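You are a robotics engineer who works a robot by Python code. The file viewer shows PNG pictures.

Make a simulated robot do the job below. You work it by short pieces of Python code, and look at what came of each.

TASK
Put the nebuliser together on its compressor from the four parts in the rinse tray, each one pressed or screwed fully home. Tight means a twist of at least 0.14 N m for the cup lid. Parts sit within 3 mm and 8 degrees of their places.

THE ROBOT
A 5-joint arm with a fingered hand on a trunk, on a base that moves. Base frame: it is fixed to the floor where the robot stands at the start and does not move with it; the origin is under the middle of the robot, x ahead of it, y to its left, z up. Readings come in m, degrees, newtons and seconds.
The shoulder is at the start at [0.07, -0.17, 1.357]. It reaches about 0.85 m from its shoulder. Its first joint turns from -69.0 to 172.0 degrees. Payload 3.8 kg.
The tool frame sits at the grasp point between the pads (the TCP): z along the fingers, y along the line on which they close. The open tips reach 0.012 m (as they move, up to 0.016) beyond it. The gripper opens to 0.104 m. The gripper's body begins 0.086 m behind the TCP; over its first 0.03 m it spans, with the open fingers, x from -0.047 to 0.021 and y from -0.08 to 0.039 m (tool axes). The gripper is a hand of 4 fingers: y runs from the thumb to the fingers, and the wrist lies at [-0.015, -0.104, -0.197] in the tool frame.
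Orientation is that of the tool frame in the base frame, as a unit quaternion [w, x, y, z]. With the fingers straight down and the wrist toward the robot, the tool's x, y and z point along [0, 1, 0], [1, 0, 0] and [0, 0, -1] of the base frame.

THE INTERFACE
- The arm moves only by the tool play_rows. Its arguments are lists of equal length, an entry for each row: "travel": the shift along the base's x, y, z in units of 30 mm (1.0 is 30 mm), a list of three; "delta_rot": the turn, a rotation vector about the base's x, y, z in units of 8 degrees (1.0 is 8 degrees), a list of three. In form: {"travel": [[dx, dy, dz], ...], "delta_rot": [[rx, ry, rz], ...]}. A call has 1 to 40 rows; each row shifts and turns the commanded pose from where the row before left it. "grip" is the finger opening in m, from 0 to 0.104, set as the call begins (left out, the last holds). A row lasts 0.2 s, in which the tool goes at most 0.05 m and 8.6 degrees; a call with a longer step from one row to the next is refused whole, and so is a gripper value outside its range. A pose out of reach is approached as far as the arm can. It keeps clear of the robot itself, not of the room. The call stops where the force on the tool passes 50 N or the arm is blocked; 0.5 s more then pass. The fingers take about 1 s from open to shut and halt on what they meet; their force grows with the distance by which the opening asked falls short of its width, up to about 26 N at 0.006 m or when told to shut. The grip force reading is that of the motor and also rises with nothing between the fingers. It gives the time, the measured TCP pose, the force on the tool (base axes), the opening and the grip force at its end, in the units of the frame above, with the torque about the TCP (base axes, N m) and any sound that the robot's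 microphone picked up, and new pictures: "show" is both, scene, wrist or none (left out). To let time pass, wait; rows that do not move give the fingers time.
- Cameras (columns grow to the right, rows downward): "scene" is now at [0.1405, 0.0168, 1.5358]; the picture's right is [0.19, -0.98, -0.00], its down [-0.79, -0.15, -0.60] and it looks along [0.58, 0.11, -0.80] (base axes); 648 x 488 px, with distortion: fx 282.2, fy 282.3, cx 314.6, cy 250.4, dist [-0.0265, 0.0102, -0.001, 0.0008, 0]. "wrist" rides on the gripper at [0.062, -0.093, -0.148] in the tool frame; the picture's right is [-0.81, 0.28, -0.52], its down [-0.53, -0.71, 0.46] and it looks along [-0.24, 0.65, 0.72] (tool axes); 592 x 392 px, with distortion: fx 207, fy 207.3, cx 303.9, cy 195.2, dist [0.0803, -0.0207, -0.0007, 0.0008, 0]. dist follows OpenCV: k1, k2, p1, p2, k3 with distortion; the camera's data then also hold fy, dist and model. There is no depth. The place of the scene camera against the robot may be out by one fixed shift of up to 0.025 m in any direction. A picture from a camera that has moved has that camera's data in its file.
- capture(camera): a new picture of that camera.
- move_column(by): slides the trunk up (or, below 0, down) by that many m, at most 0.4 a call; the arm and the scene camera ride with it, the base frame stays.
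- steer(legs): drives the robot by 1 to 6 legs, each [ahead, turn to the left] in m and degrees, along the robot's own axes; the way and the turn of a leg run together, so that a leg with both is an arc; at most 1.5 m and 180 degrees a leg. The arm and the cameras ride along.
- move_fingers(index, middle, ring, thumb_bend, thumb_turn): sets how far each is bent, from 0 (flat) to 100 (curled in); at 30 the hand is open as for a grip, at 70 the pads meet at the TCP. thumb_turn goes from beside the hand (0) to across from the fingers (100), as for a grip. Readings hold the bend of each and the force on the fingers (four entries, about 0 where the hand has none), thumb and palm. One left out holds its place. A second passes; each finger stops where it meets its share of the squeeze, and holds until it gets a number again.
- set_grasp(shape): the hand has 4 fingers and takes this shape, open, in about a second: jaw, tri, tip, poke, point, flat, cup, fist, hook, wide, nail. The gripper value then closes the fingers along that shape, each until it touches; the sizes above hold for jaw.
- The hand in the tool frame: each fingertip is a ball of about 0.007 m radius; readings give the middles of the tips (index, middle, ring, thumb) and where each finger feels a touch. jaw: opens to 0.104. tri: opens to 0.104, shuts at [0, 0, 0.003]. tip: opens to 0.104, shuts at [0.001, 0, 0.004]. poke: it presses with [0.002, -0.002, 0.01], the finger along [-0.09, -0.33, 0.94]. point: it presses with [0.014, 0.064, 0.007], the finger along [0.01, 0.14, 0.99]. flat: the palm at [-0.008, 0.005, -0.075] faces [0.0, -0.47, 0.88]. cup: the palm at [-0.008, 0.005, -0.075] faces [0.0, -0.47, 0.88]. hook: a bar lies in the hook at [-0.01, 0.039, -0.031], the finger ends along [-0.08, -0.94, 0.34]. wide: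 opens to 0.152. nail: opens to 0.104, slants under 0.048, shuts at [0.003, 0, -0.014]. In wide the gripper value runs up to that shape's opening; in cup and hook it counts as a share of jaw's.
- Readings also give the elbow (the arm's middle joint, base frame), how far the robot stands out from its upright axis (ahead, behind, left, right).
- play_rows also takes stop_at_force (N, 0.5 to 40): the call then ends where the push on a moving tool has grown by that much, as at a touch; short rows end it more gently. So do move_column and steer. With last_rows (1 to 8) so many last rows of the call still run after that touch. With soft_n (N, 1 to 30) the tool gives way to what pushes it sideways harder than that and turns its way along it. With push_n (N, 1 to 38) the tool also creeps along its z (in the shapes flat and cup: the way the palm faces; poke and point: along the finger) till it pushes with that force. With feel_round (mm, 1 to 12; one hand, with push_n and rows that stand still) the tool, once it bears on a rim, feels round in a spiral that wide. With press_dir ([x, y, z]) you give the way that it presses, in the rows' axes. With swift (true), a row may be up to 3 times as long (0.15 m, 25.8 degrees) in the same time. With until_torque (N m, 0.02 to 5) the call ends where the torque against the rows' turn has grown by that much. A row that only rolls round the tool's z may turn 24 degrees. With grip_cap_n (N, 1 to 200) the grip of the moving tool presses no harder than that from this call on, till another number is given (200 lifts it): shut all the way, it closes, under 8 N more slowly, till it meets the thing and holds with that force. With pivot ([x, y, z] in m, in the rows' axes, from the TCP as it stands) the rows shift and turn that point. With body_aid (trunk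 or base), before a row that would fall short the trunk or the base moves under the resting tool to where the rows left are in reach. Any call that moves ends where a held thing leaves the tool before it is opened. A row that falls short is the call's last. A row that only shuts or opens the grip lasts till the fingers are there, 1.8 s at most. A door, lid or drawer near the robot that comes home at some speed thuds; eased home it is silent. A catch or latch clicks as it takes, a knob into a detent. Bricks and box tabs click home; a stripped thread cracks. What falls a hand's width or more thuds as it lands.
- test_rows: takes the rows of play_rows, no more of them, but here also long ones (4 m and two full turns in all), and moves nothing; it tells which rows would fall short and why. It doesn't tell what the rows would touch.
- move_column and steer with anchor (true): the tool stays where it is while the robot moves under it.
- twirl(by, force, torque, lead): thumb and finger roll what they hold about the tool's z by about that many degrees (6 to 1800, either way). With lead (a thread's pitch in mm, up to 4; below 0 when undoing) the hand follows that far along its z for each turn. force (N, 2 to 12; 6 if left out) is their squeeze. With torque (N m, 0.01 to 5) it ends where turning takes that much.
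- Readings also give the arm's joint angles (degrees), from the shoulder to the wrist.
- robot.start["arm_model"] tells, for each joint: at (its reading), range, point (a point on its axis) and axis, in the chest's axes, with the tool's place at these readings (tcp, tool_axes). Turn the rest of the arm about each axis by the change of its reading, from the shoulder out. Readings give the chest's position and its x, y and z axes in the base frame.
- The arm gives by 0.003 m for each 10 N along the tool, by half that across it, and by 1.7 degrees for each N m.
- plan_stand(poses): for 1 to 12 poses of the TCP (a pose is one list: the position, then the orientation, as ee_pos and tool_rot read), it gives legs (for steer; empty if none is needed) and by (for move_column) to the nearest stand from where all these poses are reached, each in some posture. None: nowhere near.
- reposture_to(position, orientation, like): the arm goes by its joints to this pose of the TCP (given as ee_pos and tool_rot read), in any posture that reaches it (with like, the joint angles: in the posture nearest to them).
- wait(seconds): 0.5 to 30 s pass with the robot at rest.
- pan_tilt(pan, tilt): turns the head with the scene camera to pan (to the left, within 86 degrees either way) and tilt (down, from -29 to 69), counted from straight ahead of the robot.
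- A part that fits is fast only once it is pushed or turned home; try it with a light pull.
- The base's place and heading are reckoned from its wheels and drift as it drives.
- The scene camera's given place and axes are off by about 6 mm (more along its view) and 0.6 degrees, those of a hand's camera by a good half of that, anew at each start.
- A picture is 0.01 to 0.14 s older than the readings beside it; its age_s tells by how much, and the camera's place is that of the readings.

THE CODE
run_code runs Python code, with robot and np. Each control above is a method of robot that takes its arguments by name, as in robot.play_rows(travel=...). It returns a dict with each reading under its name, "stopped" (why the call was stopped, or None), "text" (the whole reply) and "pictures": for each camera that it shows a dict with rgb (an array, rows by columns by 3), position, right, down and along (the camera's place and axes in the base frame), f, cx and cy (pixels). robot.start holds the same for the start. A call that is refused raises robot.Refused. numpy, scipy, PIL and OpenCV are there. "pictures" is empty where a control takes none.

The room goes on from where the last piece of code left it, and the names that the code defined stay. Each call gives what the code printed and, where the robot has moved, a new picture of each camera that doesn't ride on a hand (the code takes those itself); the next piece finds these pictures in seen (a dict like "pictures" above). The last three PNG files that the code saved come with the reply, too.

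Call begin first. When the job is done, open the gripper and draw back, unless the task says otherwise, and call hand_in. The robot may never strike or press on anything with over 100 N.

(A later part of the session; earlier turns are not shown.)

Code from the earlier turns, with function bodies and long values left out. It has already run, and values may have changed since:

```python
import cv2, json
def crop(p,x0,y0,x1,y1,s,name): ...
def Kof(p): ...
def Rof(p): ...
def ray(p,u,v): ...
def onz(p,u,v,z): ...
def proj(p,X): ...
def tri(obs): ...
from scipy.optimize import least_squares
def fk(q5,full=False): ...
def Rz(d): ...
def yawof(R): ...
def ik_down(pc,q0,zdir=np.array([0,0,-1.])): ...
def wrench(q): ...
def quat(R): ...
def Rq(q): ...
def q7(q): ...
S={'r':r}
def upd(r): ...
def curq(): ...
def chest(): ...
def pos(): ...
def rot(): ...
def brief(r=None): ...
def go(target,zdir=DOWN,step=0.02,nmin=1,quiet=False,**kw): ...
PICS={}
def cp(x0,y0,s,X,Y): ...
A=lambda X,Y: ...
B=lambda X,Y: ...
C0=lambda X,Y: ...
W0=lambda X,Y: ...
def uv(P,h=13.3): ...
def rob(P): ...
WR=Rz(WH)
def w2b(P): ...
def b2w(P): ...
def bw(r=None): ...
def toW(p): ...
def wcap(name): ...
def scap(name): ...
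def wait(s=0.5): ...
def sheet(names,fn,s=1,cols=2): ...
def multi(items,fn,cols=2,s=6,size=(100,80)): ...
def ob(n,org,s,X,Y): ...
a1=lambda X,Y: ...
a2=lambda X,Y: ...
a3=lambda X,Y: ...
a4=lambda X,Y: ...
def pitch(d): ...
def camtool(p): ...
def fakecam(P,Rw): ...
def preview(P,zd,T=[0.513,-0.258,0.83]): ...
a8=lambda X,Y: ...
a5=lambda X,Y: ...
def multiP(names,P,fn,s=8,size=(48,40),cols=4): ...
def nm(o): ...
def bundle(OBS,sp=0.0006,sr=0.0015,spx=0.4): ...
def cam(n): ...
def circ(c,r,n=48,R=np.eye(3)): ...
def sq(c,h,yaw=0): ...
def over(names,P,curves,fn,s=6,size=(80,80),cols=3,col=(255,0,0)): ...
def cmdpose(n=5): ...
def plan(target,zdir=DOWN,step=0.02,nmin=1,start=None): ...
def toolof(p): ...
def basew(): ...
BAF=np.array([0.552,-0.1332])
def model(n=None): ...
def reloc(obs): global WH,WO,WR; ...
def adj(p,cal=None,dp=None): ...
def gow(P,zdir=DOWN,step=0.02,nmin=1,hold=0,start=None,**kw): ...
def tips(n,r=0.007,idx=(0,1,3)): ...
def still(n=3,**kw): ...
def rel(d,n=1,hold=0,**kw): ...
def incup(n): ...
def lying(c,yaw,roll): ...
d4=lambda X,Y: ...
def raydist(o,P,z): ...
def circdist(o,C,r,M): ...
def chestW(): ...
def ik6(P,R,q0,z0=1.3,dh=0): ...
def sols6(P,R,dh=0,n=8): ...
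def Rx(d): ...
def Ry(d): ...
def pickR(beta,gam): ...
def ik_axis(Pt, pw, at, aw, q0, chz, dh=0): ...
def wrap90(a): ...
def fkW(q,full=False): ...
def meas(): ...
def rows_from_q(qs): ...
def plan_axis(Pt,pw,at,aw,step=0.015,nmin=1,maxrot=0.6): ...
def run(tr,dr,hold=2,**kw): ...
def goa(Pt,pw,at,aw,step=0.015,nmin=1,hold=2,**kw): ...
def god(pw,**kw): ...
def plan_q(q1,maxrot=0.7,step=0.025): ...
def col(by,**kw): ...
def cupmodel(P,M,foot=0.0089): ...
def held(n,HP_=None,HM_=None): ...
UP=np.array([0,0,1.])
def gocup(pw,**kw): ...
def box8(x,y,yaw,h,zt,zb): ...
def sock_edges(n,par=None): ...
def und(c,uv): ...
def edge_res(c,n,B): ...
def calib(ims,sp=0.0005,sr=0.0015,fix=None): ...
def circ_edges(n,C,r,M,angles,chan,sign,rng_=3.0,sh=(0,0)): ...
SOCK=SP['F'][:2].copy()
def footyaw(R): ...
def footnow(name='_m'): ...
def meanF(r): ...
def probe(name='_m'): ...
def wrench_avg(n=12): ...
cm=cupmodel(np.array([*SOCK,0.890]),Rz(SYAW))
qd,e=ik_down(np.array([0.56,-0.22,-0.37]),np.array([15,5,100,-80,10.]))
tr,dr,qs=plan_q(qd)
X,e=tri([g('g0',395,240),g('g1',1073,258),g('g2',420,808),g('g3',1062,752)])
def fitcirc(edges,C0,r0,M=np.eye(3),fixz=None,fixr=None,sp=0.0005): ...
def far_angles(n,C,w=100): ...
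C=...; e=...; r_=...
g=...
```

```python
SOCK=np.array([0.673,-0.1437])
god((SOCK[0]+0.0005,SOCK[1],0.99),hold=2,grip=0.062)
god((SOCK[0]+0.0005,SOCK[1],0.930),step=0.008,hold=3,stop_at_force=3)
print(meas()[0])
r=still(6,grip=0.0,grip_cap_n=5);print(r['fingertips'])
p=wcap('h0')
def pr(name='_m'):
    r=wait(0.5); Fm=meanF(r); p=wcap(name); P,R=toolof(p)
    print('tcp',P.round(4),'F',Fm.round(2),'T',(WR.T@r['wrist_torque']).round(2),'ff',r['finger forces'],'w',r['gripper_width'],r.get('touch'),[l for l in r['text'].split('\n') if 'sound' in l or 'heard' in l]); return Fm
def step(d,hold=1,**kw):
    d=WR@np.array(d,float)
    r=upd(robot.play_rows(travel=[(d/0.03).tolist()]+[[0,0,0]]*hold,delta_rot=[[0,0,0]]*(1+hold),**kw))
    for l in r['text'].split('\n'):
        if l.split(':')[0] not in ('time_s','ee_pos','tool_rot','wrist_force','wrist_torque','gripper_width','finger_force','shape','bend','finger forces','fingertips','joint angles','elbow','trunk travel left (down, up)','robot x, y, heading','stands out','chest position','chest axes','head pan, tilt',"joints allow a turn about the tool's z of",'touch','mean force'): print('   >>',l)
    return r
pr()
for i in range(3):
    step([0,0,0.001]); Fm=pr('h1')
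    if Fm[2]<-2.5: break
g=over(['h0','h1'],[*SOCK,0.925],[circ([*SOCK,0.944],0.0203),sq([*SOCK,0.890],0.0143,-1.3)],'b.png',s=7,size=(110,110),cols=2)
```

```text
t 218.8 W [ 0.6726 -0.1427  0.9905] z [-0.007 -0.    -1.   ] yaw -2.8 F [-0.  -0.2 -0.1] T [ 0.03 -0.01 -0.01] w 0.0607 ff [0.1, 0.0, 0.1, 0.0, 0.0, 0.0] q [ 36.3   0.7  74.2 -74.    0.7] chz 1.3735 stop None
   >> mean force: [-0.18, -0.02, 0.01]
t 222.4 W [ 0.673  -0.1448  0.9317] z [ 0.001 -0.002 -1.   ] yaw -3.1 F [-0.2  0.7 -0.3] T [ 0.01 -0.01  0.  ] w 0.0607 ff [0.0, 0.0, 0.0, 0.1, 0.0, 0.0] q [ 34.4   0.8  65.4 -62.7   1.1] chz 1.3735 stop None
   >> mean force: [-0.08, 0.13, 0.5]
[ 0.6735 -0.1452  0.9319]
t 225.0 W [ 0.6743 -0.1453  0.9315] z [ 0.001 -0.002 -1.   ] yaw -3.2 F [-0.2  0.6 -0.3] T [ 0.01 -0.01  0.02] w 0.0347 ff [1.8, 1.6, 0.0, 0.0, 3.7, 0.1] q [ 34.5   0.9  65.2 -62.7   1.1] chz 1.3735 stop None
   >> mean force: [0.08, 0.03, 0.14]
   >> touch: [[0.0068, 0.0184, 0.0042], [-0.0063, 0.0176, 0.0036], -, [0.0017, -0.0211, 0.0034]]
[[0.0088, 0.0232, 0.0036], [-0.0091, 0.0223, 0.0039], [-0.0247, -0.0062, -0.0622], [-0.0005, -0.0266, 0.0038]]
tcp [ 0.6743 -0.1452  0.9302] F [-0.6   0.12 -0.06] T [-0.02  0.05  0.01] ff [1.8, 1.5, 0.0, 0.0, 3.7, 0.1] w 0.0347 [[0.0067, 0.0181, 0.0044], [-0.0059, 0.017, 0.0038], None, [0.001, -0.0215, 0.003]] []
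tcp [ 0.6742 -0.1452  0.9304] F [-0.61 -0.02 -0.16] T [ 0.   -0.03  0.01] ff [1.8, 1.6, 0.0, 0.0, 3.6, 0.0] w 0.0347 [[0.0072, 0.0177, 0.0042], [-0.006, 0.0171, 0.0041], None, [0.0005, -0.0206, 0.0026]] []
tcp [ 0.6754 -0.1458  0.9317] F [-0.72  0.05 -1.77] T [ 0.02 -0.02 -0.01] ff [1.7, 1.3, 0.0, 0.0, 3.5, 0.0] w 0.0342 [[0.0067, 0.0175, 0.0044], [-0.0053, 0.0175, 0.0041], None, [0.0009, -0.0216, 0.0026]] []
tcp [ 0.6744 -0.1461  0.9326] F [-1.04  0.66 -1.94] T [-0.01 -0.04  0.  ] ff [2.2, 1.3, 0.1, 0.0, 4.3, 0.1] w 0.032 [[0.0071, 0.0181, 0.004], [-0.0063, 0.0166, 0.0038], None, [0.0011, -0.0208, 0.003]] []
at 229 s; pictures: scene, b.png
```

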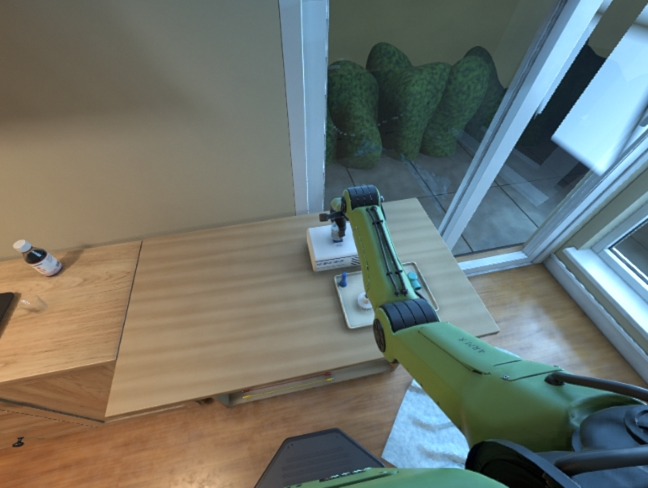

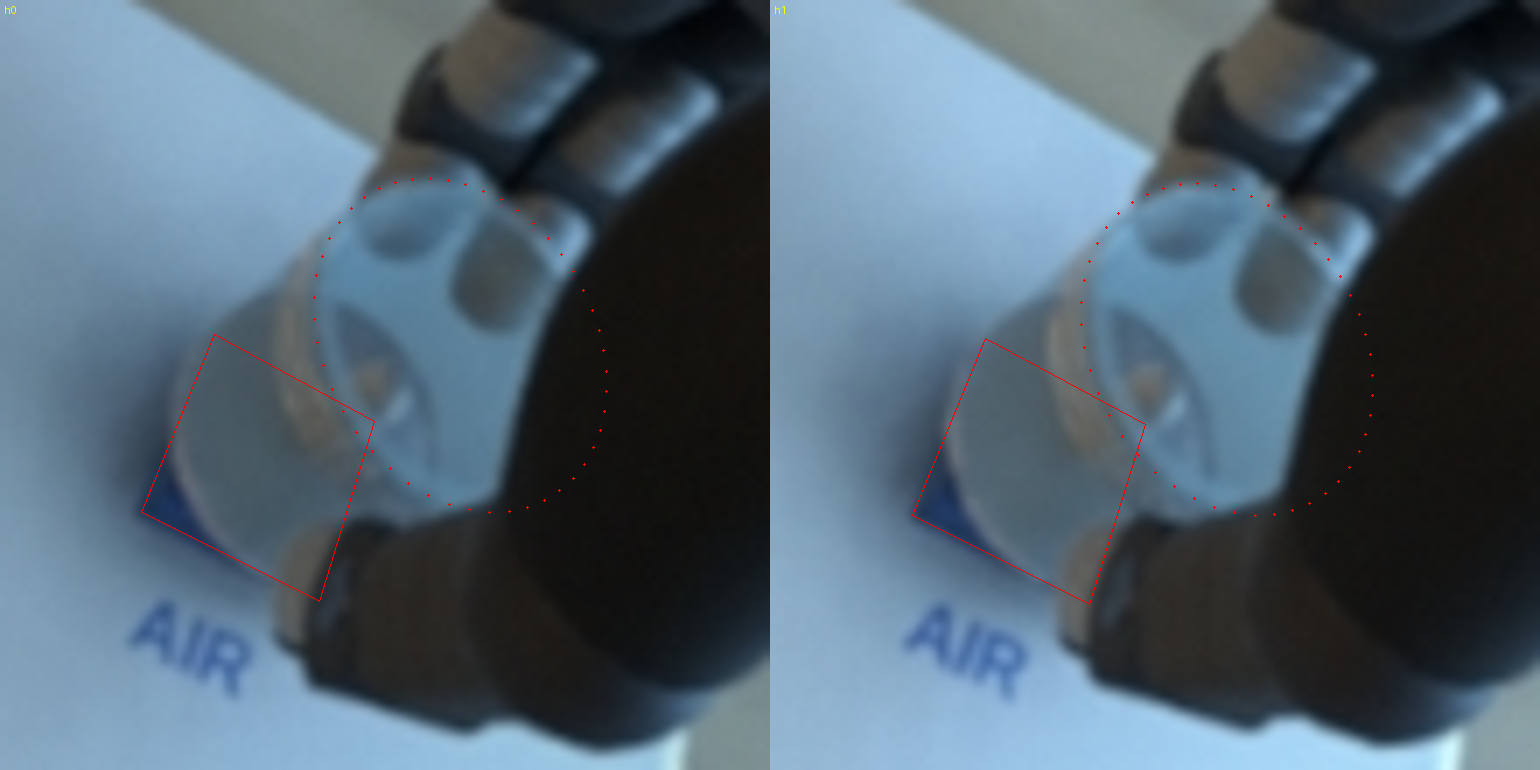

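```python
step([-0.0012,0.0012,-0.002],hold=3,grip=0.0,grip_cap_n=12);pr('h2')
for i in range(10):
    step([0,0,-0.001]); Fm=pr('h3')
    if Fm[2]>15: break
g=over(['h2','h3'],[*SOCK,0.925],[circ([*SOCK,0.944],0.0203),sq([*SOCK,0.890],0.0143,-1.3)],'b.png',s=7,size=(110,110),cols=2)
```

```text
tcp [ 0.6745 -0.1453  0.9315] F [ 1.23 -2.49 -0.14] T [-0.01  0.01 -0.05] ff [6.1, 6.0, 0.0, 0.0, 10.3, 0.0] w 0.032 [[0.0079, 0.0193, 0.0035], [-0.0057, 0.0182, 0.0035], None, [0.0012, -0.0205, 0.003]] []
tcp [ 0.6746 -0.1453  0.9313] F [ 1.   -2.7   0.66] T [-0.01 -0.02 -0.04] ff [6.1, 6.0, 0.0, 0.0, 10.6, 0.0] w 0.032 [[0.0077, 0.0181, 0.0045], [-0.0065, 0.0188, 0.0026], None, [0.0006, -0.0199, 0.0027]] []
tcp [ 0.6738 -0.1451  0.9303] F [ 0.14 -2.87  1.94] T [ 0.01 -0.   -0.02] ff [6.1, 6.2, 0.0, 0.0, 11.1, 0.0] w 0.0321 [[0.0084, 0.0176, 0.0042], [-0.0062, 0.0168, 0.0027], None, [0.0012, -0.0198, 0.0024]] []
tcp [ 0.6738 -0.1451  0.9302] F [ 0.03 -3.49  3.39] T [-0.04 -0.02  0.03] ff [6.5, 5.5, 0.0, 0.0, 11.6, 0.1] w 0.0324 [[0.0083, 0.0174, 0.0042], [-0.0059, 0.0167, 0.0036], None, [0.0004, -0.0201, 0.0029]] []
tcp [ 0.6746 -0.1454  0.9303] F [ 1.18 -3.68  4.61] T [-0.03 -0.04 -0.02] ff [6.9, 6.1, 0.1, 0.0, 11.4, 0.0] w 0.0324 [[0.008, 0.0194, 0.0032], [-0.0051, 0.0175, 0.0034], None, [0.001, -0.0207, 0.0028]] []
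tcp [ 0.6747 -0.1455  0.9301] F [-0.82 -3.98  6.29] T [-0.02 -0.02  0.02] ff [6.8, 5.4, 0.0, 0.0, 12.1, 0.1] w 0.032 [[0.0085, 0.0184, 0.0048], [-0.0062, 0.0175, 0.0033], None, [0.0004, -0.0196, 0.0025]] []
tcp [ 0.6747 -0.1455  0.9301] F [-0.27 -4.36  6.76] T [-0.01 -0.03  0.01] ff [6.7, 5.3, 0.0, 0.0, 12.2, 0.0] w 0.032 [[0.0077, 0.0182, 0.0034], [-0.0061, 0.0165, 0.0028], None, [0.0011, -0.0208, 0.0027]] []
tcp [ 0.6737 -0.1469  0.9302] F [-0.31 -3.75  7.67] T [0.04 0.01 0.01] ff [6.6, 5.3, 0.1, 0.0, 12.4, 0.0] w 0.0321 [[0.0075, 0.0172, 0.0034], [-0.0053, 0.0173, 0.0023], None, [0.0008, -0.0204, 0.0024]] []
tcp [ 0.674  -0.1467  0.9298] F [-1.03 -4.2   9.24] T [-0.01  0.04  0.08] ff [7.2, 5.4, 0.1, 0.1, 12.8, 0.0] w 0.0329 [[0.0083, 0.0179, 0.0036], [-0.0067, 0.0167, 0.0042], None, [0.001, -0.0216, 0.0029]] []
tcp [ 0.6758 -0.1454  0.93  ] F [-0.03 -4.31 10.72] T [-0.01  0.02  0.03] ff [7.5, 6.0, 0.0, 0.0, 12.8, 0.1] w 0.0332 [[0.0082, 0.018, 0.0046], [-0.0055, 0.0168, 0.004], None, [0.0009, -0.0209, 0.0031]] []
tcp [ 0.6762 -0.1454  0.9297] F [-1.6  -4.27 11.85] T [0.02 0.08 0.03] ff [7.0, 5.5, 0.1, 0.0, 13.1, 0.0] w 0.0335 [[0.0078, 0.0182, 0.0026], [-0.0055, 0.017, 0.0034], None, [0.0007, -0.0212, 0.0026]] []
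at 241 s; pictures: scene, b.png
```

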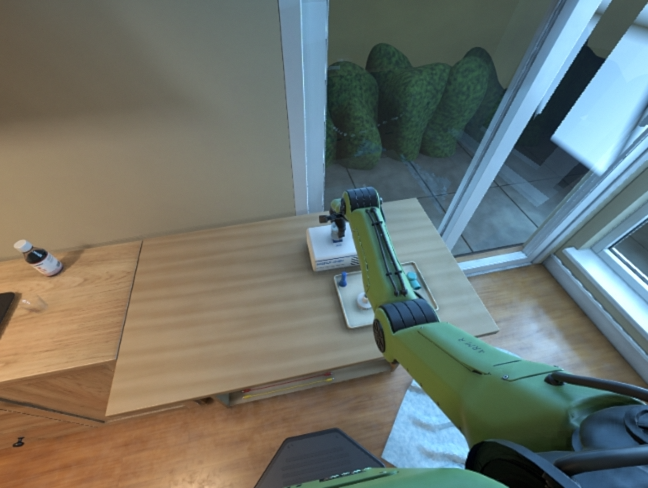

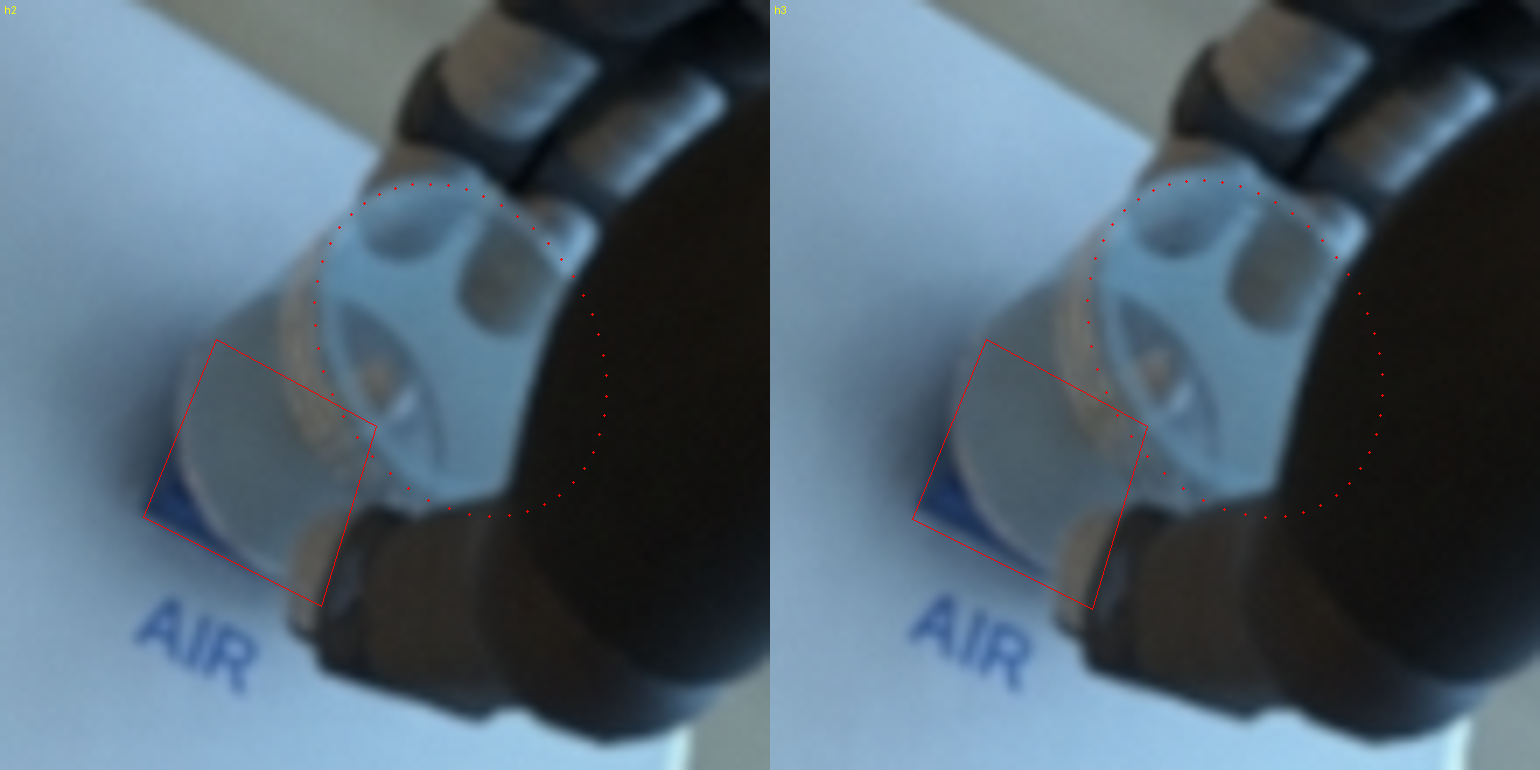

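```python
step([0.0005,-0.0025,0],hold=2);Fm=pr()
for i in range(6):
    step([np.clip(Fm[0]*0.0003,-.001,.001),np.clip(Fm[1]*0.0004,-.001,.001),-0.0015]); Fm=pr('h4')
    if Fm[2]>17.5: break
g=over(['h2','h4'],[*SOCK,0.925],[circ([*SOCK,0.944],0.0203),sq([*SOCK,0.890],0.0143,-1.3)],'b.png',s=7,size=(110,110),cols=2)
```

```text
tcp [ 0.676  -0.1458  0.9297] F [-1.33 -2.03 10.42] T [-0.01  0.01  0.04] ff [7.5, 4.7, 0.0, 0.1, 12.8, 0.0] w 0.0338 [[0.0083, 0.0182, 0.0028], [-0.0065, 0.0162, 0.0042], None, [0.0008, -0.0214, 0.0031]] []
tcp [ 0.6745 -0.1454  0.9302] F [-1.48 -1.29 11.69] T [-0.03  0.05  0.05] ff [7.5, 4.6, 0.0, 0.0, 13.3, 0.0] w 0.0334 [[0.0082, 0.0178, 0.0028], [-0.0065, 0.0161, 0.0031], None, [0.0016, -0.021, 0.0031]] []
tcp [ 0.6742 -0.1455  0.9299] F [-0.24 -0.65 12.67] T [0.03 0.03 0.07] ff [8.1, 5.1, 0.0, 0.0, 12.8, 0.0] w 0.0333 [[0.008, 0.0182, 0.0032], [-0.0059, 0.0169, 0.004], None, [0.0017, -0.0201, 0.0032]] []
tcp [ 0.6735 -0.1458  0.9283] F [-2.09 -1.04 14.03] T [0.05 0.04 0.06] ff [6.8, 4.8, 0.0, 0.0, 13.2, 0.0] w 0.0326 [[0.0083, 0.018, 0.0035], [-0.0058, 0.0177, 0.0043], None, [0.0011, -0.021, 0.0029]] []
tcp [ 0.6727 -0.1458  0.9271] F [-2.62 -0.68 14.99] T [0.04 0.07 0.05] ff [7.0, 4.5, 0.1, 0.0, 13.3, 0.1] w 0.0325 [[0.0079, 0.018, 0.0036], [-0.0058, 0.0156, 0.0033], None, [0.0014, -0.0205, 0.0028]] []
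tcp [ 0.6745 -0.1459  0.9282] F [-1.45 -0.54 15.23] T [0.03 0.04 0.05] ff [7.6, 4.9, 0.1, 0.0, 12.8, 0.0] w 0.0325 [[0.0085, 0.0182, 0.004], [-0.0054, 0.0169, 0.0033], None, [0.0007, -0.0197, 0.0029]] []
tcp [ 0.6739 -0.1471  0.9257] F [ 0.67 -0.66 15.57] T [ 0.01 -0.    0.04] ff [8.3, 5.4, 0.1, 0.0, 12.4, 0.1] w 0.0325 [[0.0075, 0.0186, 0.0037], [-0.0062, 0.017, 0.0029], None, [0.0006, -0.0203, 0.0023]] []
at 248 s; pictures: scene, b.png
```

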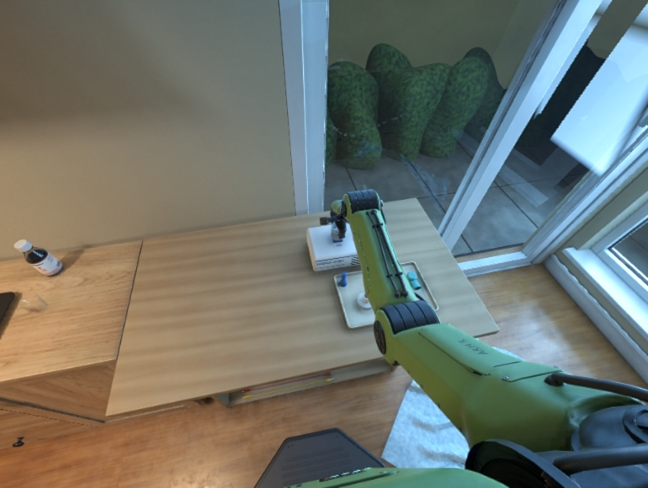

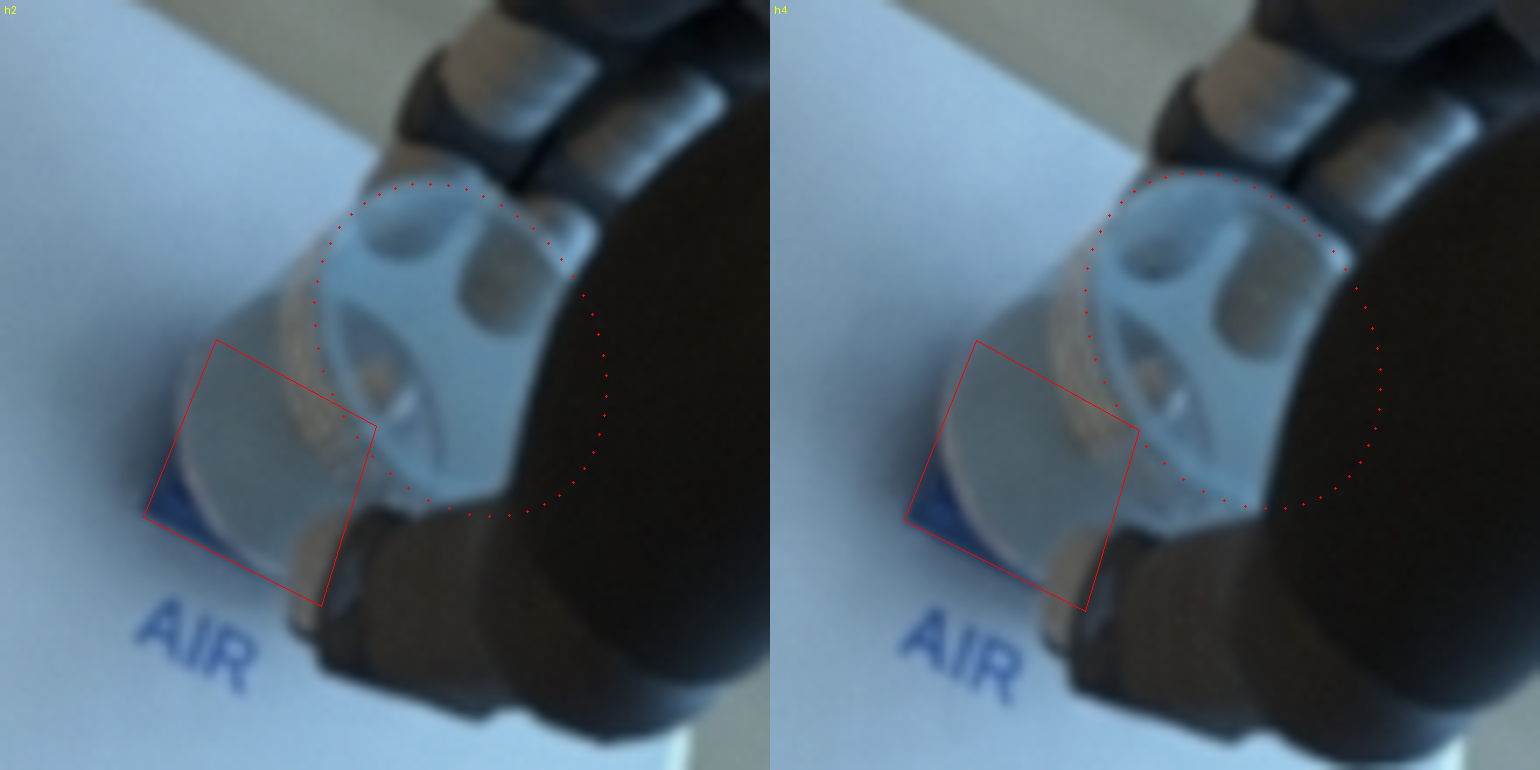

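```python
step([0,0,0.006],hold=2);Fm=pr()
for i in range(14):
    step([np.clip(Fm[0]*0.0003,-.001,.001),np.clip(Fm[1]*0.0004,-.001,.001),0.002 if Fm[2]>3 else 0.001]); Fm=pr('h5')
    if Fm[2]<-4 or toolof(PICS['h5'])[0][2]>0.932: break
g=over(['h4','h5'],[*SOCK,0.925],[circ([*SOCK,0.944],0.0203),sq([*SOCK,0.890],0.0143,-1.3)],'b.png',s=7,size=(110,110),cols=2)
```

```text
tcp [ 0.6726 -0.1464  0.9252] F [1.21 0.26 9.91] T [ 0.01 -0.04 -0.02] ff [8.8, 5.3, 0.0, 0.0, 11.6, 0.0] w 0.0334 [[0.0081, 0.0191, 0.0041], [-0.0053, 0.0161, 0.0032], None, [0.0007, -0.0189, 0.0016]] []
tcp [ 0.6725 -0.1464  0.9255] F [2.25 1.07 7.76] T [ 0.02 -0.06 -0.02] ff [9.1, 5.2, 0.0, 0.1, 11.0, 0.0] w 0.0334 [[0.0081, 0.0193, 0.0036], [-0.0061, 0.0167, 0.0037], None, [0.0015, -0.0189, 0.0014]] []
tcp [ 0.6735 -0.1465  0.926 ] F [1.26 0.24 5.37] T [ 0.01 -0.06  0.03] ff [8.5, 4.9, 0.0, 0.0, 11.2, 0.0] w 0.0334 [[0.0078, 0.0183, 0.0039], [-0.0057, 0.0162, 0.0034], None, [0.0007, -0.0186, 0.0019]] []
tcp [ 0.6724 -0.1458  0.927 ] F [ 1.72 -0.62  2.7 ] T [-0.01 -0.05  0.01] ff [8.5, 4.9, 0.0, 0.1, 10.6, 0.0] w 0.0332 [[0.0075, 0.0193, 0.0041], [-0.0061, 0.017, 0.0039], None, [0.0008, -0.0188, 0.0017]] []
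tcp [ 0.6724 -0.1461  0.9272] F [2.78 0.9  1.77] T [0.02 0.02 0.04] ff [8.3, 4.8, 0.0, 0.0, 10.5, 0.0] w 0.0322 [[0.0077, 0.019, 0.0036], [-0.0069, 0.0179, 0.0041], None, [0.0015, -0.0189, 0.0025]] []
tcp [ 0.6738 -0.1466  0.9273] F [ 1.16 -0.2   1.42] T [-0.04 -0.01  0.03] ff [7.6, 4.7, 0.0, 0.1, 10.7, 0.1] w 0.0319 [[0.0084, 0.019, 0.0039], [-0.0055, 0.0168, 0.0038], None, [0.0009, -0.02, 0.0037]] []
tcp [ 0.6738 -0.1468  0.9273] F [0.92 1.53 0.18] T [ 0.02 -0.06  0.01] ff [7.5, 4.4, 0.0, 0.1, 10.5, 0.0] w 0.0319 [[0.0077, 0.0187, 0.0039], [-0.0061, 0.0173, 0.0036], None, [0.0002, -0.0198, 0.0032]] []
tcp [ 0.6733 -0.1477  0.9276] F [ 0.09  3.02 -0.47] T [0.   0.02 0.03] ff [7.4, 4.1, 0.1, 0.0, 10.5, 0.0] w 0.032 [[0.0078, 0.0189, 0.0038], [-0.0063, 0.0174, 0.0042], None, [0.0007, -0.0198, 0.0024]] []
tcp [ 0.6733 -0.1475  0.9281] F [-0.33  1.53 -0.18] T [ 0.01 -0.    0.  ] ff [7.2, 4.3, 0.1, 0.0, 10.6, 0.1] w 0.032 [[0.0076, 0.0193, 0.0033], [-0.0068, 0.0169, 0.0041], None, [0.0015, -0.0195, 0.0025]] []
tcp [ 0.6734 -0.1477  0.9285] F [ 1.1   0.57 -0.08] T [-0.04 -0.02  0.03] ff [7.1, 4.5, 0.0, 0.1, 9.8, 0.0] w 0.0319 [[0.0079, 0.0187, 0.004], [-0.0057, 0.0171, 0.0036], None, [0.0016, -0.0202, 0.0029]] []
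   >> heard: pop
tcp [ 0.674  -0.1459  0.9354] F [-0.23 -0.1  -0.51] T [-0.02 -0.02 -0.02] ff [7.1, 5.0, 0.1, 0.0, 10.7, 0.0] w 0.0316 [[0.0077, 0.019, 0.0043], [-0.0048, 0.0173, 0.0037], None, [0.0003, -0.0201, 0.0028]] []
at 261 s; pictures: scene, b.png
```

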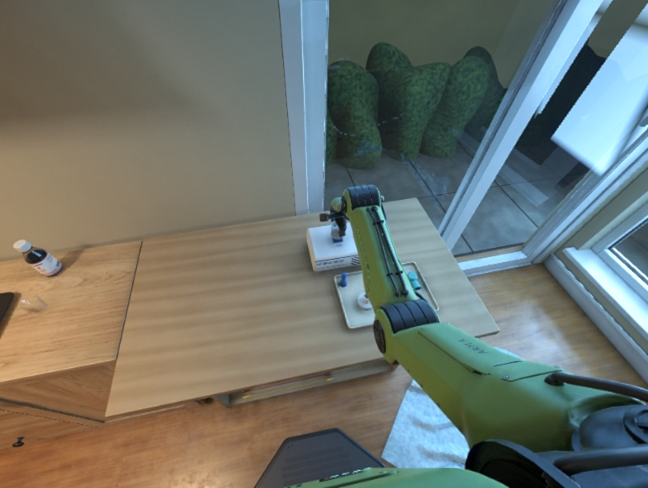

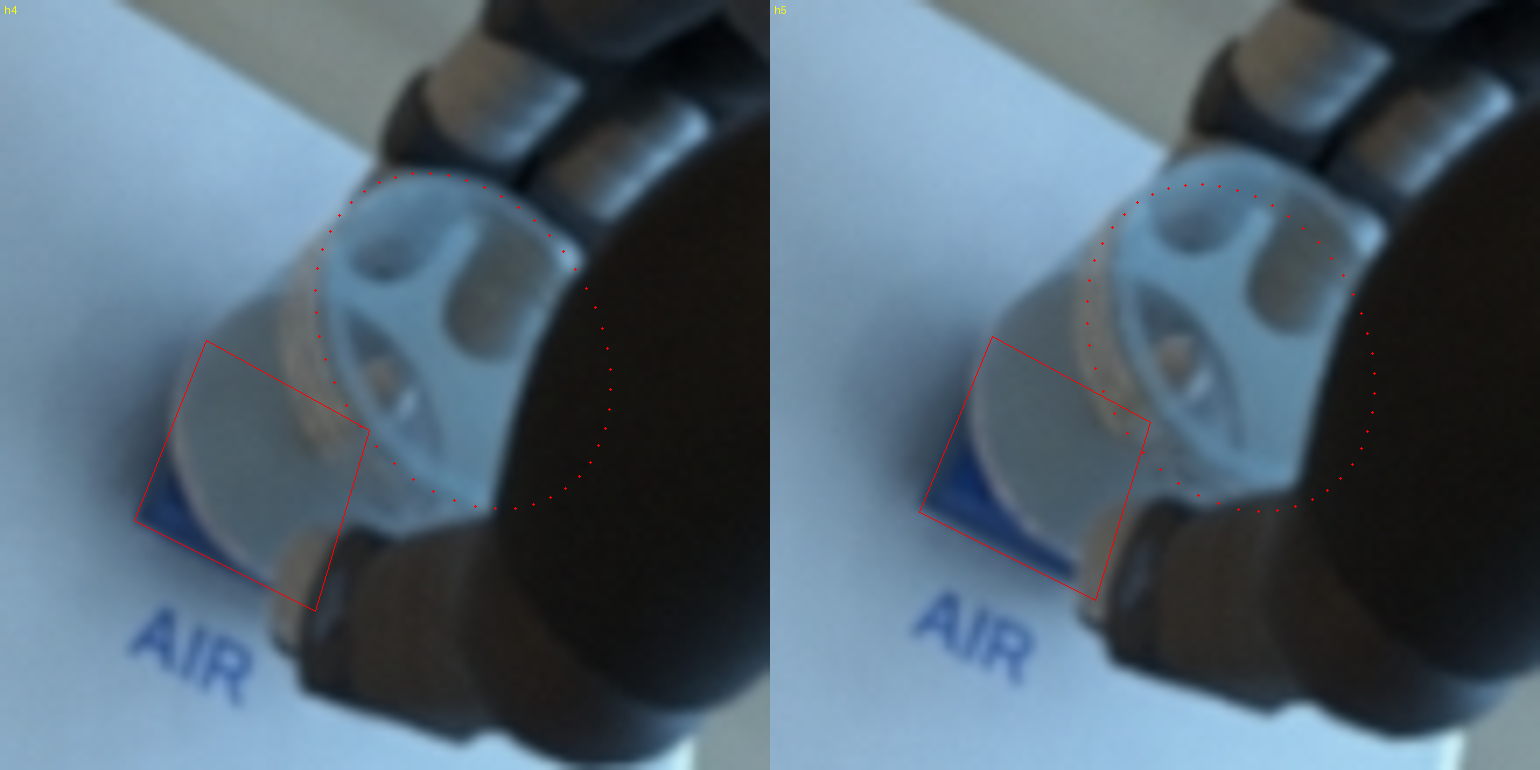

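```python
HEARD=[]
def upd(r):
    S['r']=r
    for l in r['text'].split('\n'):
        if 'heard' in l: HEARD.append((r['time_s'],l)); print('   ** ',r['time_s'],l)
    return r
for i in range(14):
    step([np.clip(Fm[0]*0.0003,-.001,.001),np.clip(Fm[1]*0.0004,-.001,.001),-0.0015]); Fm=pr('h6')
    if Fm[2]>10: break
g=over(['h4','h6'],[*SOCK,0.925],[circ([*SOCK,0.944],0.0203),sq([*SOCK,0.890],0.0143,-1.3)],'b.png',s=7,size=(110,110),cols=2)
```

```text
tcp [ 0.673  -0.1451  0.9303] F [ 0.23 -0.39 -0.47] T [ 0.    0.   -0.04] ff [6.7, 5.6, 0.0, 0.0, 11.1, 0.0] w 0.0323 [[0.0074, 0.0192, 0.0046], [-0.0061, 0.0162, 0.0034], None, [0.0009, -0.0202, 0.0032]] []
tcp [ 0.6742 -0.1468  0.9282] F [0.3  0.01 0.12] T [-0.03  0.02  0.  ] ff [5.5, 3.7, 0.1, 0.0, 7.4, 0.0] w 0.0316 [[0.0074, 0.0191, 0.0048], [-0.0055, 0.016, 0.0033], None, [0.0015, -0.0195, 0.0029]] []
tcp [ 0.6745 -0.1465  0.9284] F [ 0.37 -0.53  0.  ] T [0.   0.   0.01] ff [5.5, 3.8, 0.0, 0.0, 7.7, 0.0] w 0.0317 [[0.0068, 0.0183, 0.0042], [-0.0058, 0.0165, 0.0042], None, [-0.0006, -0.0202, 0.0034]] []
tcp [ 0.6741 -0.146   0.9274] F [ 0.13 -0.19  1.82] T [ 0.02 -0.05  0.01] ff [5.8, 3.8, 0.1, 0.0, 8.0, 0.1] w 0.0325 [[0.0074, 0.0177, 0.0045], [-0.006, 0.0168, 0.004], None, [0.0012, -0.0201, 0.0018]] []
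   **  266.5 heard: snap
   >> heard: snap
tcp [ 0.6743 -0.1461  0.9272] F [-0.56 -0.7   4.82] T [-0.01  0.02 -0.02] ff [6.7, 4.9, 0.0, 0.0, 11.0, 0.0] w 0.0313 [[0.008, 0.0182, 0.0038], [-0.0062, 0.0166, 0.0042], None, [0.0009, -0.0198, 0.0033]] []
tcp [ 0.6741 -0.1467  0.9273] F [ 0.79 -1.22  5.56] T [ 0.01 -0.   -0.03] ff [7.2, 5.3, 0.0, 0.1, 11.0, 0.0] w 0.0312 [[0.0083, 0.0192, 0.0037], [-0.0073, 0.0155, 0.0045], None, [0.0005, -0.02, 0.0035]] []
tcp [ 0.6743 -0.1468  0.927 ] F [-1.77 -0.78  7.36] T [0.03 0.02 0.02] ff [7.0, 4.7, 0.0, 0.0, 12.3, 0.0] w 0.0316 [[0.0079, 0.0177, 0.0044], [-0.0068, 0.0166, 0.0025], None, [0.0014, -0.02, 0.0032]] []
tcp [ 0.6735 -0.1473  0.9275] F [-2.08 -0.54  9.91] T [-0.    0.07  0.05] ff [6.8, 4.6, 0.1, 0.0, 12.7, 0.0] w 0.0318 [[0.0078, 0.0182, 0.0041], [-0.0057, 0.0156, 0.0033], None, [0.0007, -0.0201, 0.0029]] []
tcp [ 0.6743 -0.1472  0.9255] F [-1.32 -0.21 11.14] T [-0.02  0.04  0.03] ff [7.6, 4.9, 0.1, 0.0, 12.6, 0.0] w 0.0322 [[0.0076, 0.0181, 0.0042], [-0.0061, 0.0164, 0.0032], None, [0.0011, -0.0205, 0.0022]] []
at 271 s; pictures: scene, b.png
```

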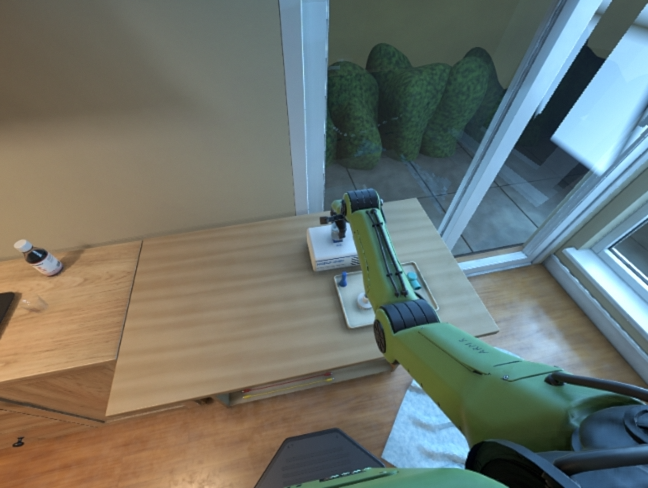

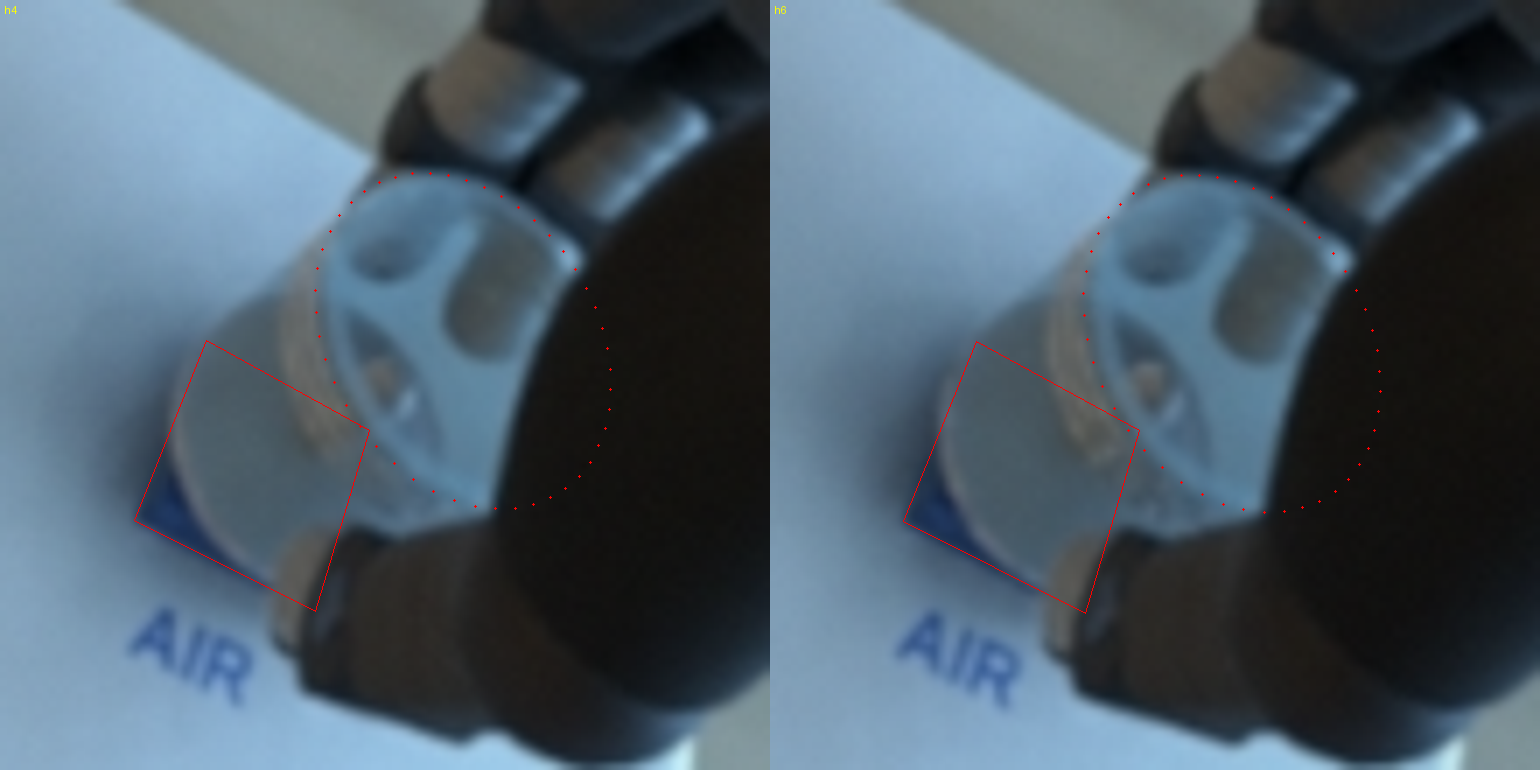

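```python
step([0,0,0.004],hold=2);pr()
still(4,grip=0.062)
pr('h7')
god((SOCK[0],SOCK[1],0.99),step=0.01,hold=2)
god((0.60,-0.16,0.985),hold=3);wcap('i0')
r=upd(robot.set_grasp(shape='tip'));print(r['fingertips'])
god((0.555,-0.20,0.94),hold=4,grip=0.05);wcap('i1');print(S['r']['fingertips'])
god((0.553,-0.135,0.93),hold=4);wcap('i2')
sheet(['h7','i0','i1','i2'],'a.png',1.3)
```

```text
tcp [ 0.6741 -0.1461  0.9252] F [1.03 0.43 6.25] T [ 0.02 -0.    0.04] ff [8.6, 5.1, 0.0, 0.1, 11.7, 0.1] w 0.0322 [[0.0075, 0.0197, 0.0045], [-0.0055, 0.0157, 0.003], None, [0.0013, -0.0197, 0.0028]] []
t 275.9 W [ 0.6744 -0.1455  0.928 ] z [ 0.002 -0.003 -1.   ] yaw -3.1 F [-0.2 -0.9 -0.4] T [-0.02 -0.03  0.01] w 0.0613 ff [0.0, 0.1, 0.1, 0.2, 0.0, 0.0] q [ 34.5   0.9  64.5 -61.9   1.2] chz 1.3737 stop None
   >> mean force: [0.02, 0.03, 0.03]
tcp [ 0.6748 -0.1457  0.9258] F [-0.01 -0.07 -0.16] T [ 0.03 -0.01 -0.01] ff [0.0, 0.0, 0.1, 0.0, 0.1, 0.1] w 0.0613 None []
t 278.4 W [ 0.6717 -0.1453  0.9865] z [ 0.001 -0.004 -1.   ] yaw -3.1 F [-0.5  0.4  0.4] T [-0.03 -0.03  0.02] w 0.0613 ff [0.0, 0.0, 0.0, 0.1, 0.1, 0.0] q [ 35.6   0.9  74.5 -73.1   1.1] chz 1.3737 stop None
   >> mean force: [0.07, 0.0, -0.18]
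t 280.1 W [ 0.6015 -0.1608  0.9853] z [ 0.002  0.004 -1.   ] yaw -6.6 F [-0.6 -0.5  0.4] T [ 0.   -0.03 -0.03] w 0.0614 ff [0.0, 0.0, 0.1, 0.0, 0.0, 0.0] q [ 23.7   2.9  94.4 -81.1   4.7] chz 1.3737 stop None
   >> mean force: [0.12, -0.31, -0.07]
[[0.0011, 0.0574, 0.0022], [-0.0086, -0.0036, -0.0456], [-0.0242, -0.0078, -0.0551], [-0.0005, -0.0592, 0.0026]]
t 283.3 W [ 0.5558 -0.1997  0.9405] z [ 0.006  0.001 -1.   ] yaw -14.2 F [-0.5  0.5 -0.7] T [-0.05  0.01 -0.03] w 0.0502 ff [0.0, 0.0, 0.1, 0.1, 0.0, 0.0] q [ 14.1   8.   98.9 -76.7  13.2] chz 1.3737 stop None
   >> mean force: [-0.18, -0.19, -0.05]
[[0.0, 0.0315, 0.0044], [-0.0092, -0.004, -0.0468], [-0.0242, -0.0078, -0.0551], [0.0004, -0.0326, 0.0033]]
t 285.2 W [ 0.5518 -0.1345  0.9325] z [ 0.003 -0.    -1.   ] yaw -2.3 F [ 0.2 -0.3 -0.2] T [-0.02 -0.02  0.02] w 0.0502 ff [0.1, 0.0, 0.1, 0.0, 0.1, 0.1] q [ 12.9   0.4  99.3 -75.    0.6] chz 1.3737 stop None
   >> mean force: [-0.15, 0.01, -0.48]
at 285 s; pictures: scene, a.png
```

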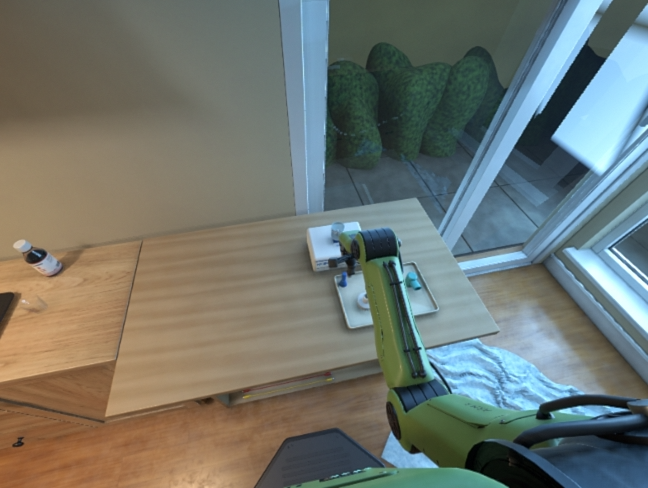

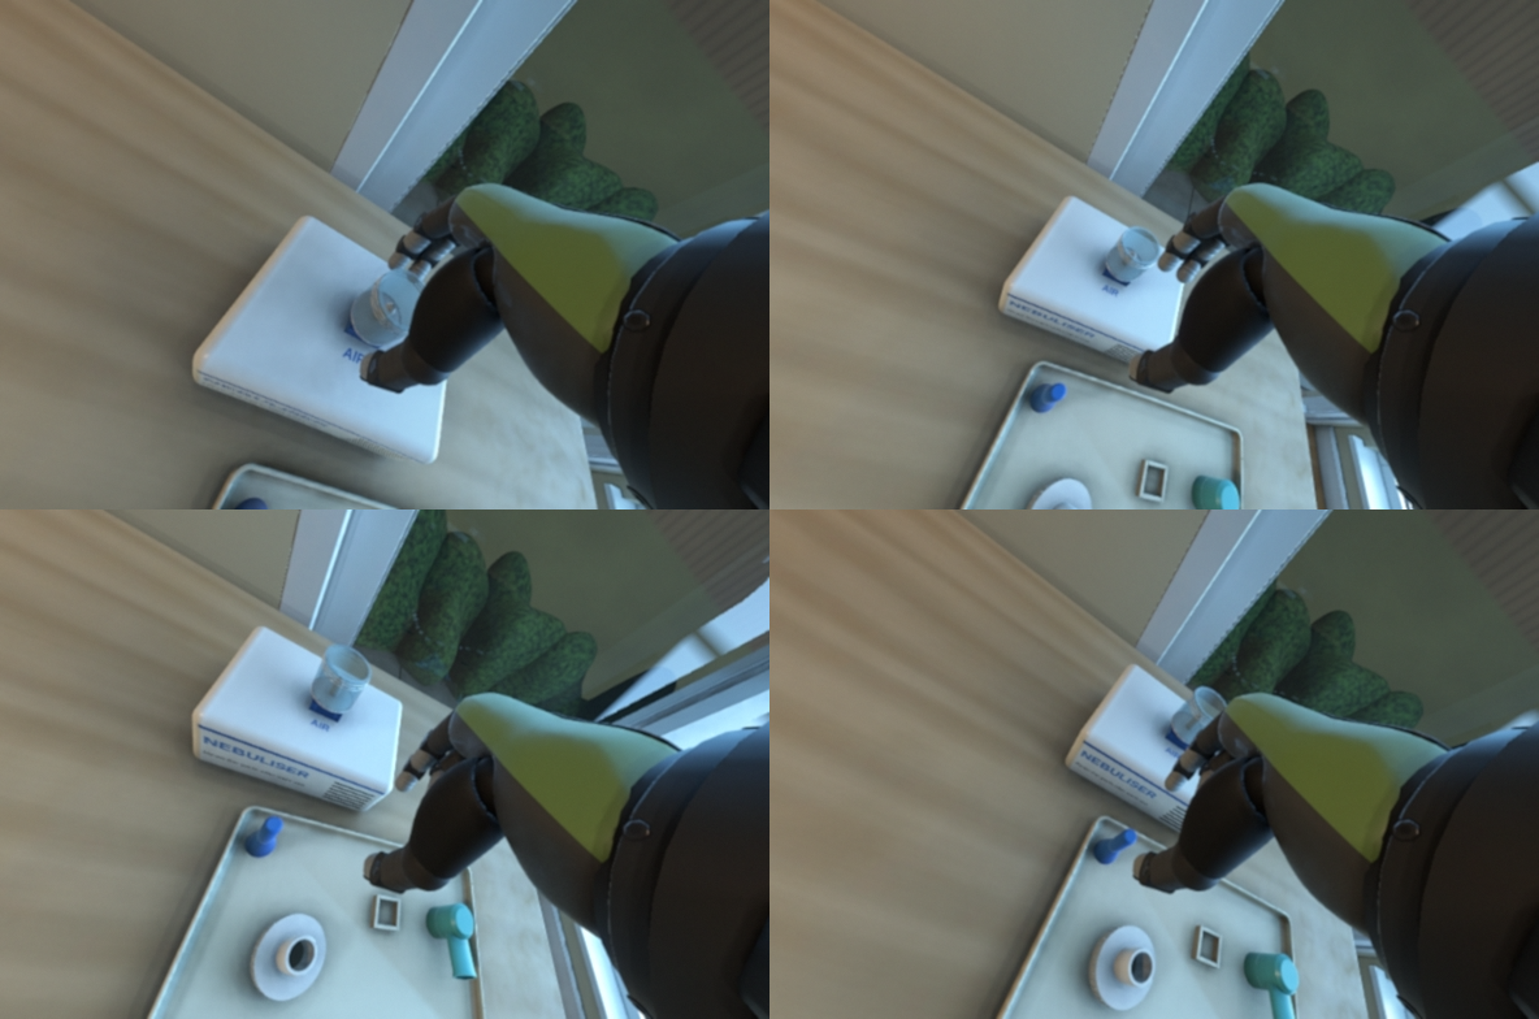

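```python
def sdf_prof(rho,z,prof):
    # prof: list of (r,z) from axis bottom to axis top
    Pp=np.array(prof); X=np.stack([rho,z],-1); d=np.full(rho.shape,1e9)
    for a,b in zip(Pp[:-1],Pp[1:]):
        ab=b-a; t=np.clip(((X-a)@ab)/(ab@ab),0,1); d=np.minimum(d,np.linalg.norm(X-a-t[...,None]*ab,axis=-1))
    zz=Pp[1:-1,1]+np.arange(len(Pp)-2)*1e-9
    ins=(z>Pp[0,1])&(z<Pp[-1,1])&(rho<np.interp(z,zz,Pp[1:-1,0]))
    return np.where(ins,-d,d)
def sil_res(o,D,B,ax,prof):
    t0=((B+ax*prof[-1][1]/2)-o)@D.T; ts=t0[:,None]+np.linspace(-0.04,0.04,321)[None]
    Q=o+D[:,None,:]*ts[...,None]-B; z=Q@ax; rho=np.linalg.norm(Q-z[...,None]*ax,axis=-1)
    return sdf_prof(rho,z,prof).min(1)
def rays(n,uv):
    c=cam(n); D=np.c_[und(c,uv),np.ones(len(uv))]@Rof(c).T; return c['position'],D/np.linalg.norm(D,axis=1)[:,None]
def blob_contour(n,Pw,score,thr,half=45,k=40):
    im=PICS[n]['rgb'].astype(np.float32); u,v=proj(cam(n),Pw)[0]; x0=max(0,int(u)-half);y0=max(0,int(v)-half)
    sc=score(im[y0:int(v)+half,x0:int(u)+half]); big=cv2.resize(sc,None,fx=6,fy=6,interpolation=cv2.INTER_CUBIC)
    cs,_=cv2.findContours((big>thr).astype(np.uint8),cv2.RETR_EXTERNAL,cv2.CHAIN_APPROX_NONE)
    pt=((u-x0+0.5)*6,(v-y0+0.5)*6); cs=[c for c in cs if len(c)>100]
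    c=max(cs,key=lambda c:cv2.pointPolygonTest(c,pt,True))[:,0]
    c=c[np.linspace(0,len(c)-1,k,endpoint=False).astype(int)]
    return (c+0.5)/6-0.5+[x0,y0]
bl=lambda im:(im[...,2]-im[...,0])/(im[...,2]+im[...,0]+20)
def bprof(R0=0.0115,r=0.006,hc=0.024,H=0.054): return [(0,0),(R0,0),(R0,0.001),(r,hc),(r,H-0.0012),(r-0.0012,H),(0,H)]
ns=['g0','g3','i0','i1','i2']
BE={n:blob_contour(n,[*BAF,0.84],bl,0.28) for n in ns}
def f(x):
    r_=[]
    for i,n in enumerate(ns):
        o,D=rays(n,BE[n]); r_.append(sil_res(o+x[7+3*i:10+3*i],D,x[:3],UP,bprof(*x[3:7]))/0.0005)
    return np.concatenate(r_+[x[7:]/0.0006])
s=least_squares(f,np.r_[BAF,0.824,0.0115,0.006,0.024,0.054,np.zeros(15)],x_scale=0.001,loss='soft_l1',max_nfev=25);print(s.x[:7],s.x[7:].reshape(-1,3),np.sqrt(np.mean(s.fun**2)))
BX=s.x[:7].copy()
def bafmodel(B,M=np.eye(3)): return [circ(B,BX[3],32,M),circ(B+M[:,2]*BX[5],BX[4],20,M),circ(B+M[:,2]*BX[6],BX[4]-0.001,20,M)]
g=over(ns,[*BX[:2],0.85],bafmodel(BX[:3]),'a.png',s=8,size=(60,56),cols=3)
```

```text
[ 0.5536 -0.1339  0.8242  0.011   0.0063  0.0181  0.0549] [[ 0.0002 -0.0005  0.0001]
 [-0.0012  0.0013 -0.0002]
 [ 0.0011  0.      0.0001]
 [-0.0001  0.     -0.0001]
 [-0.0001 -0.0002  0.0001]] 0.9978628158465607
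at 285 s; pictures: a.png
```

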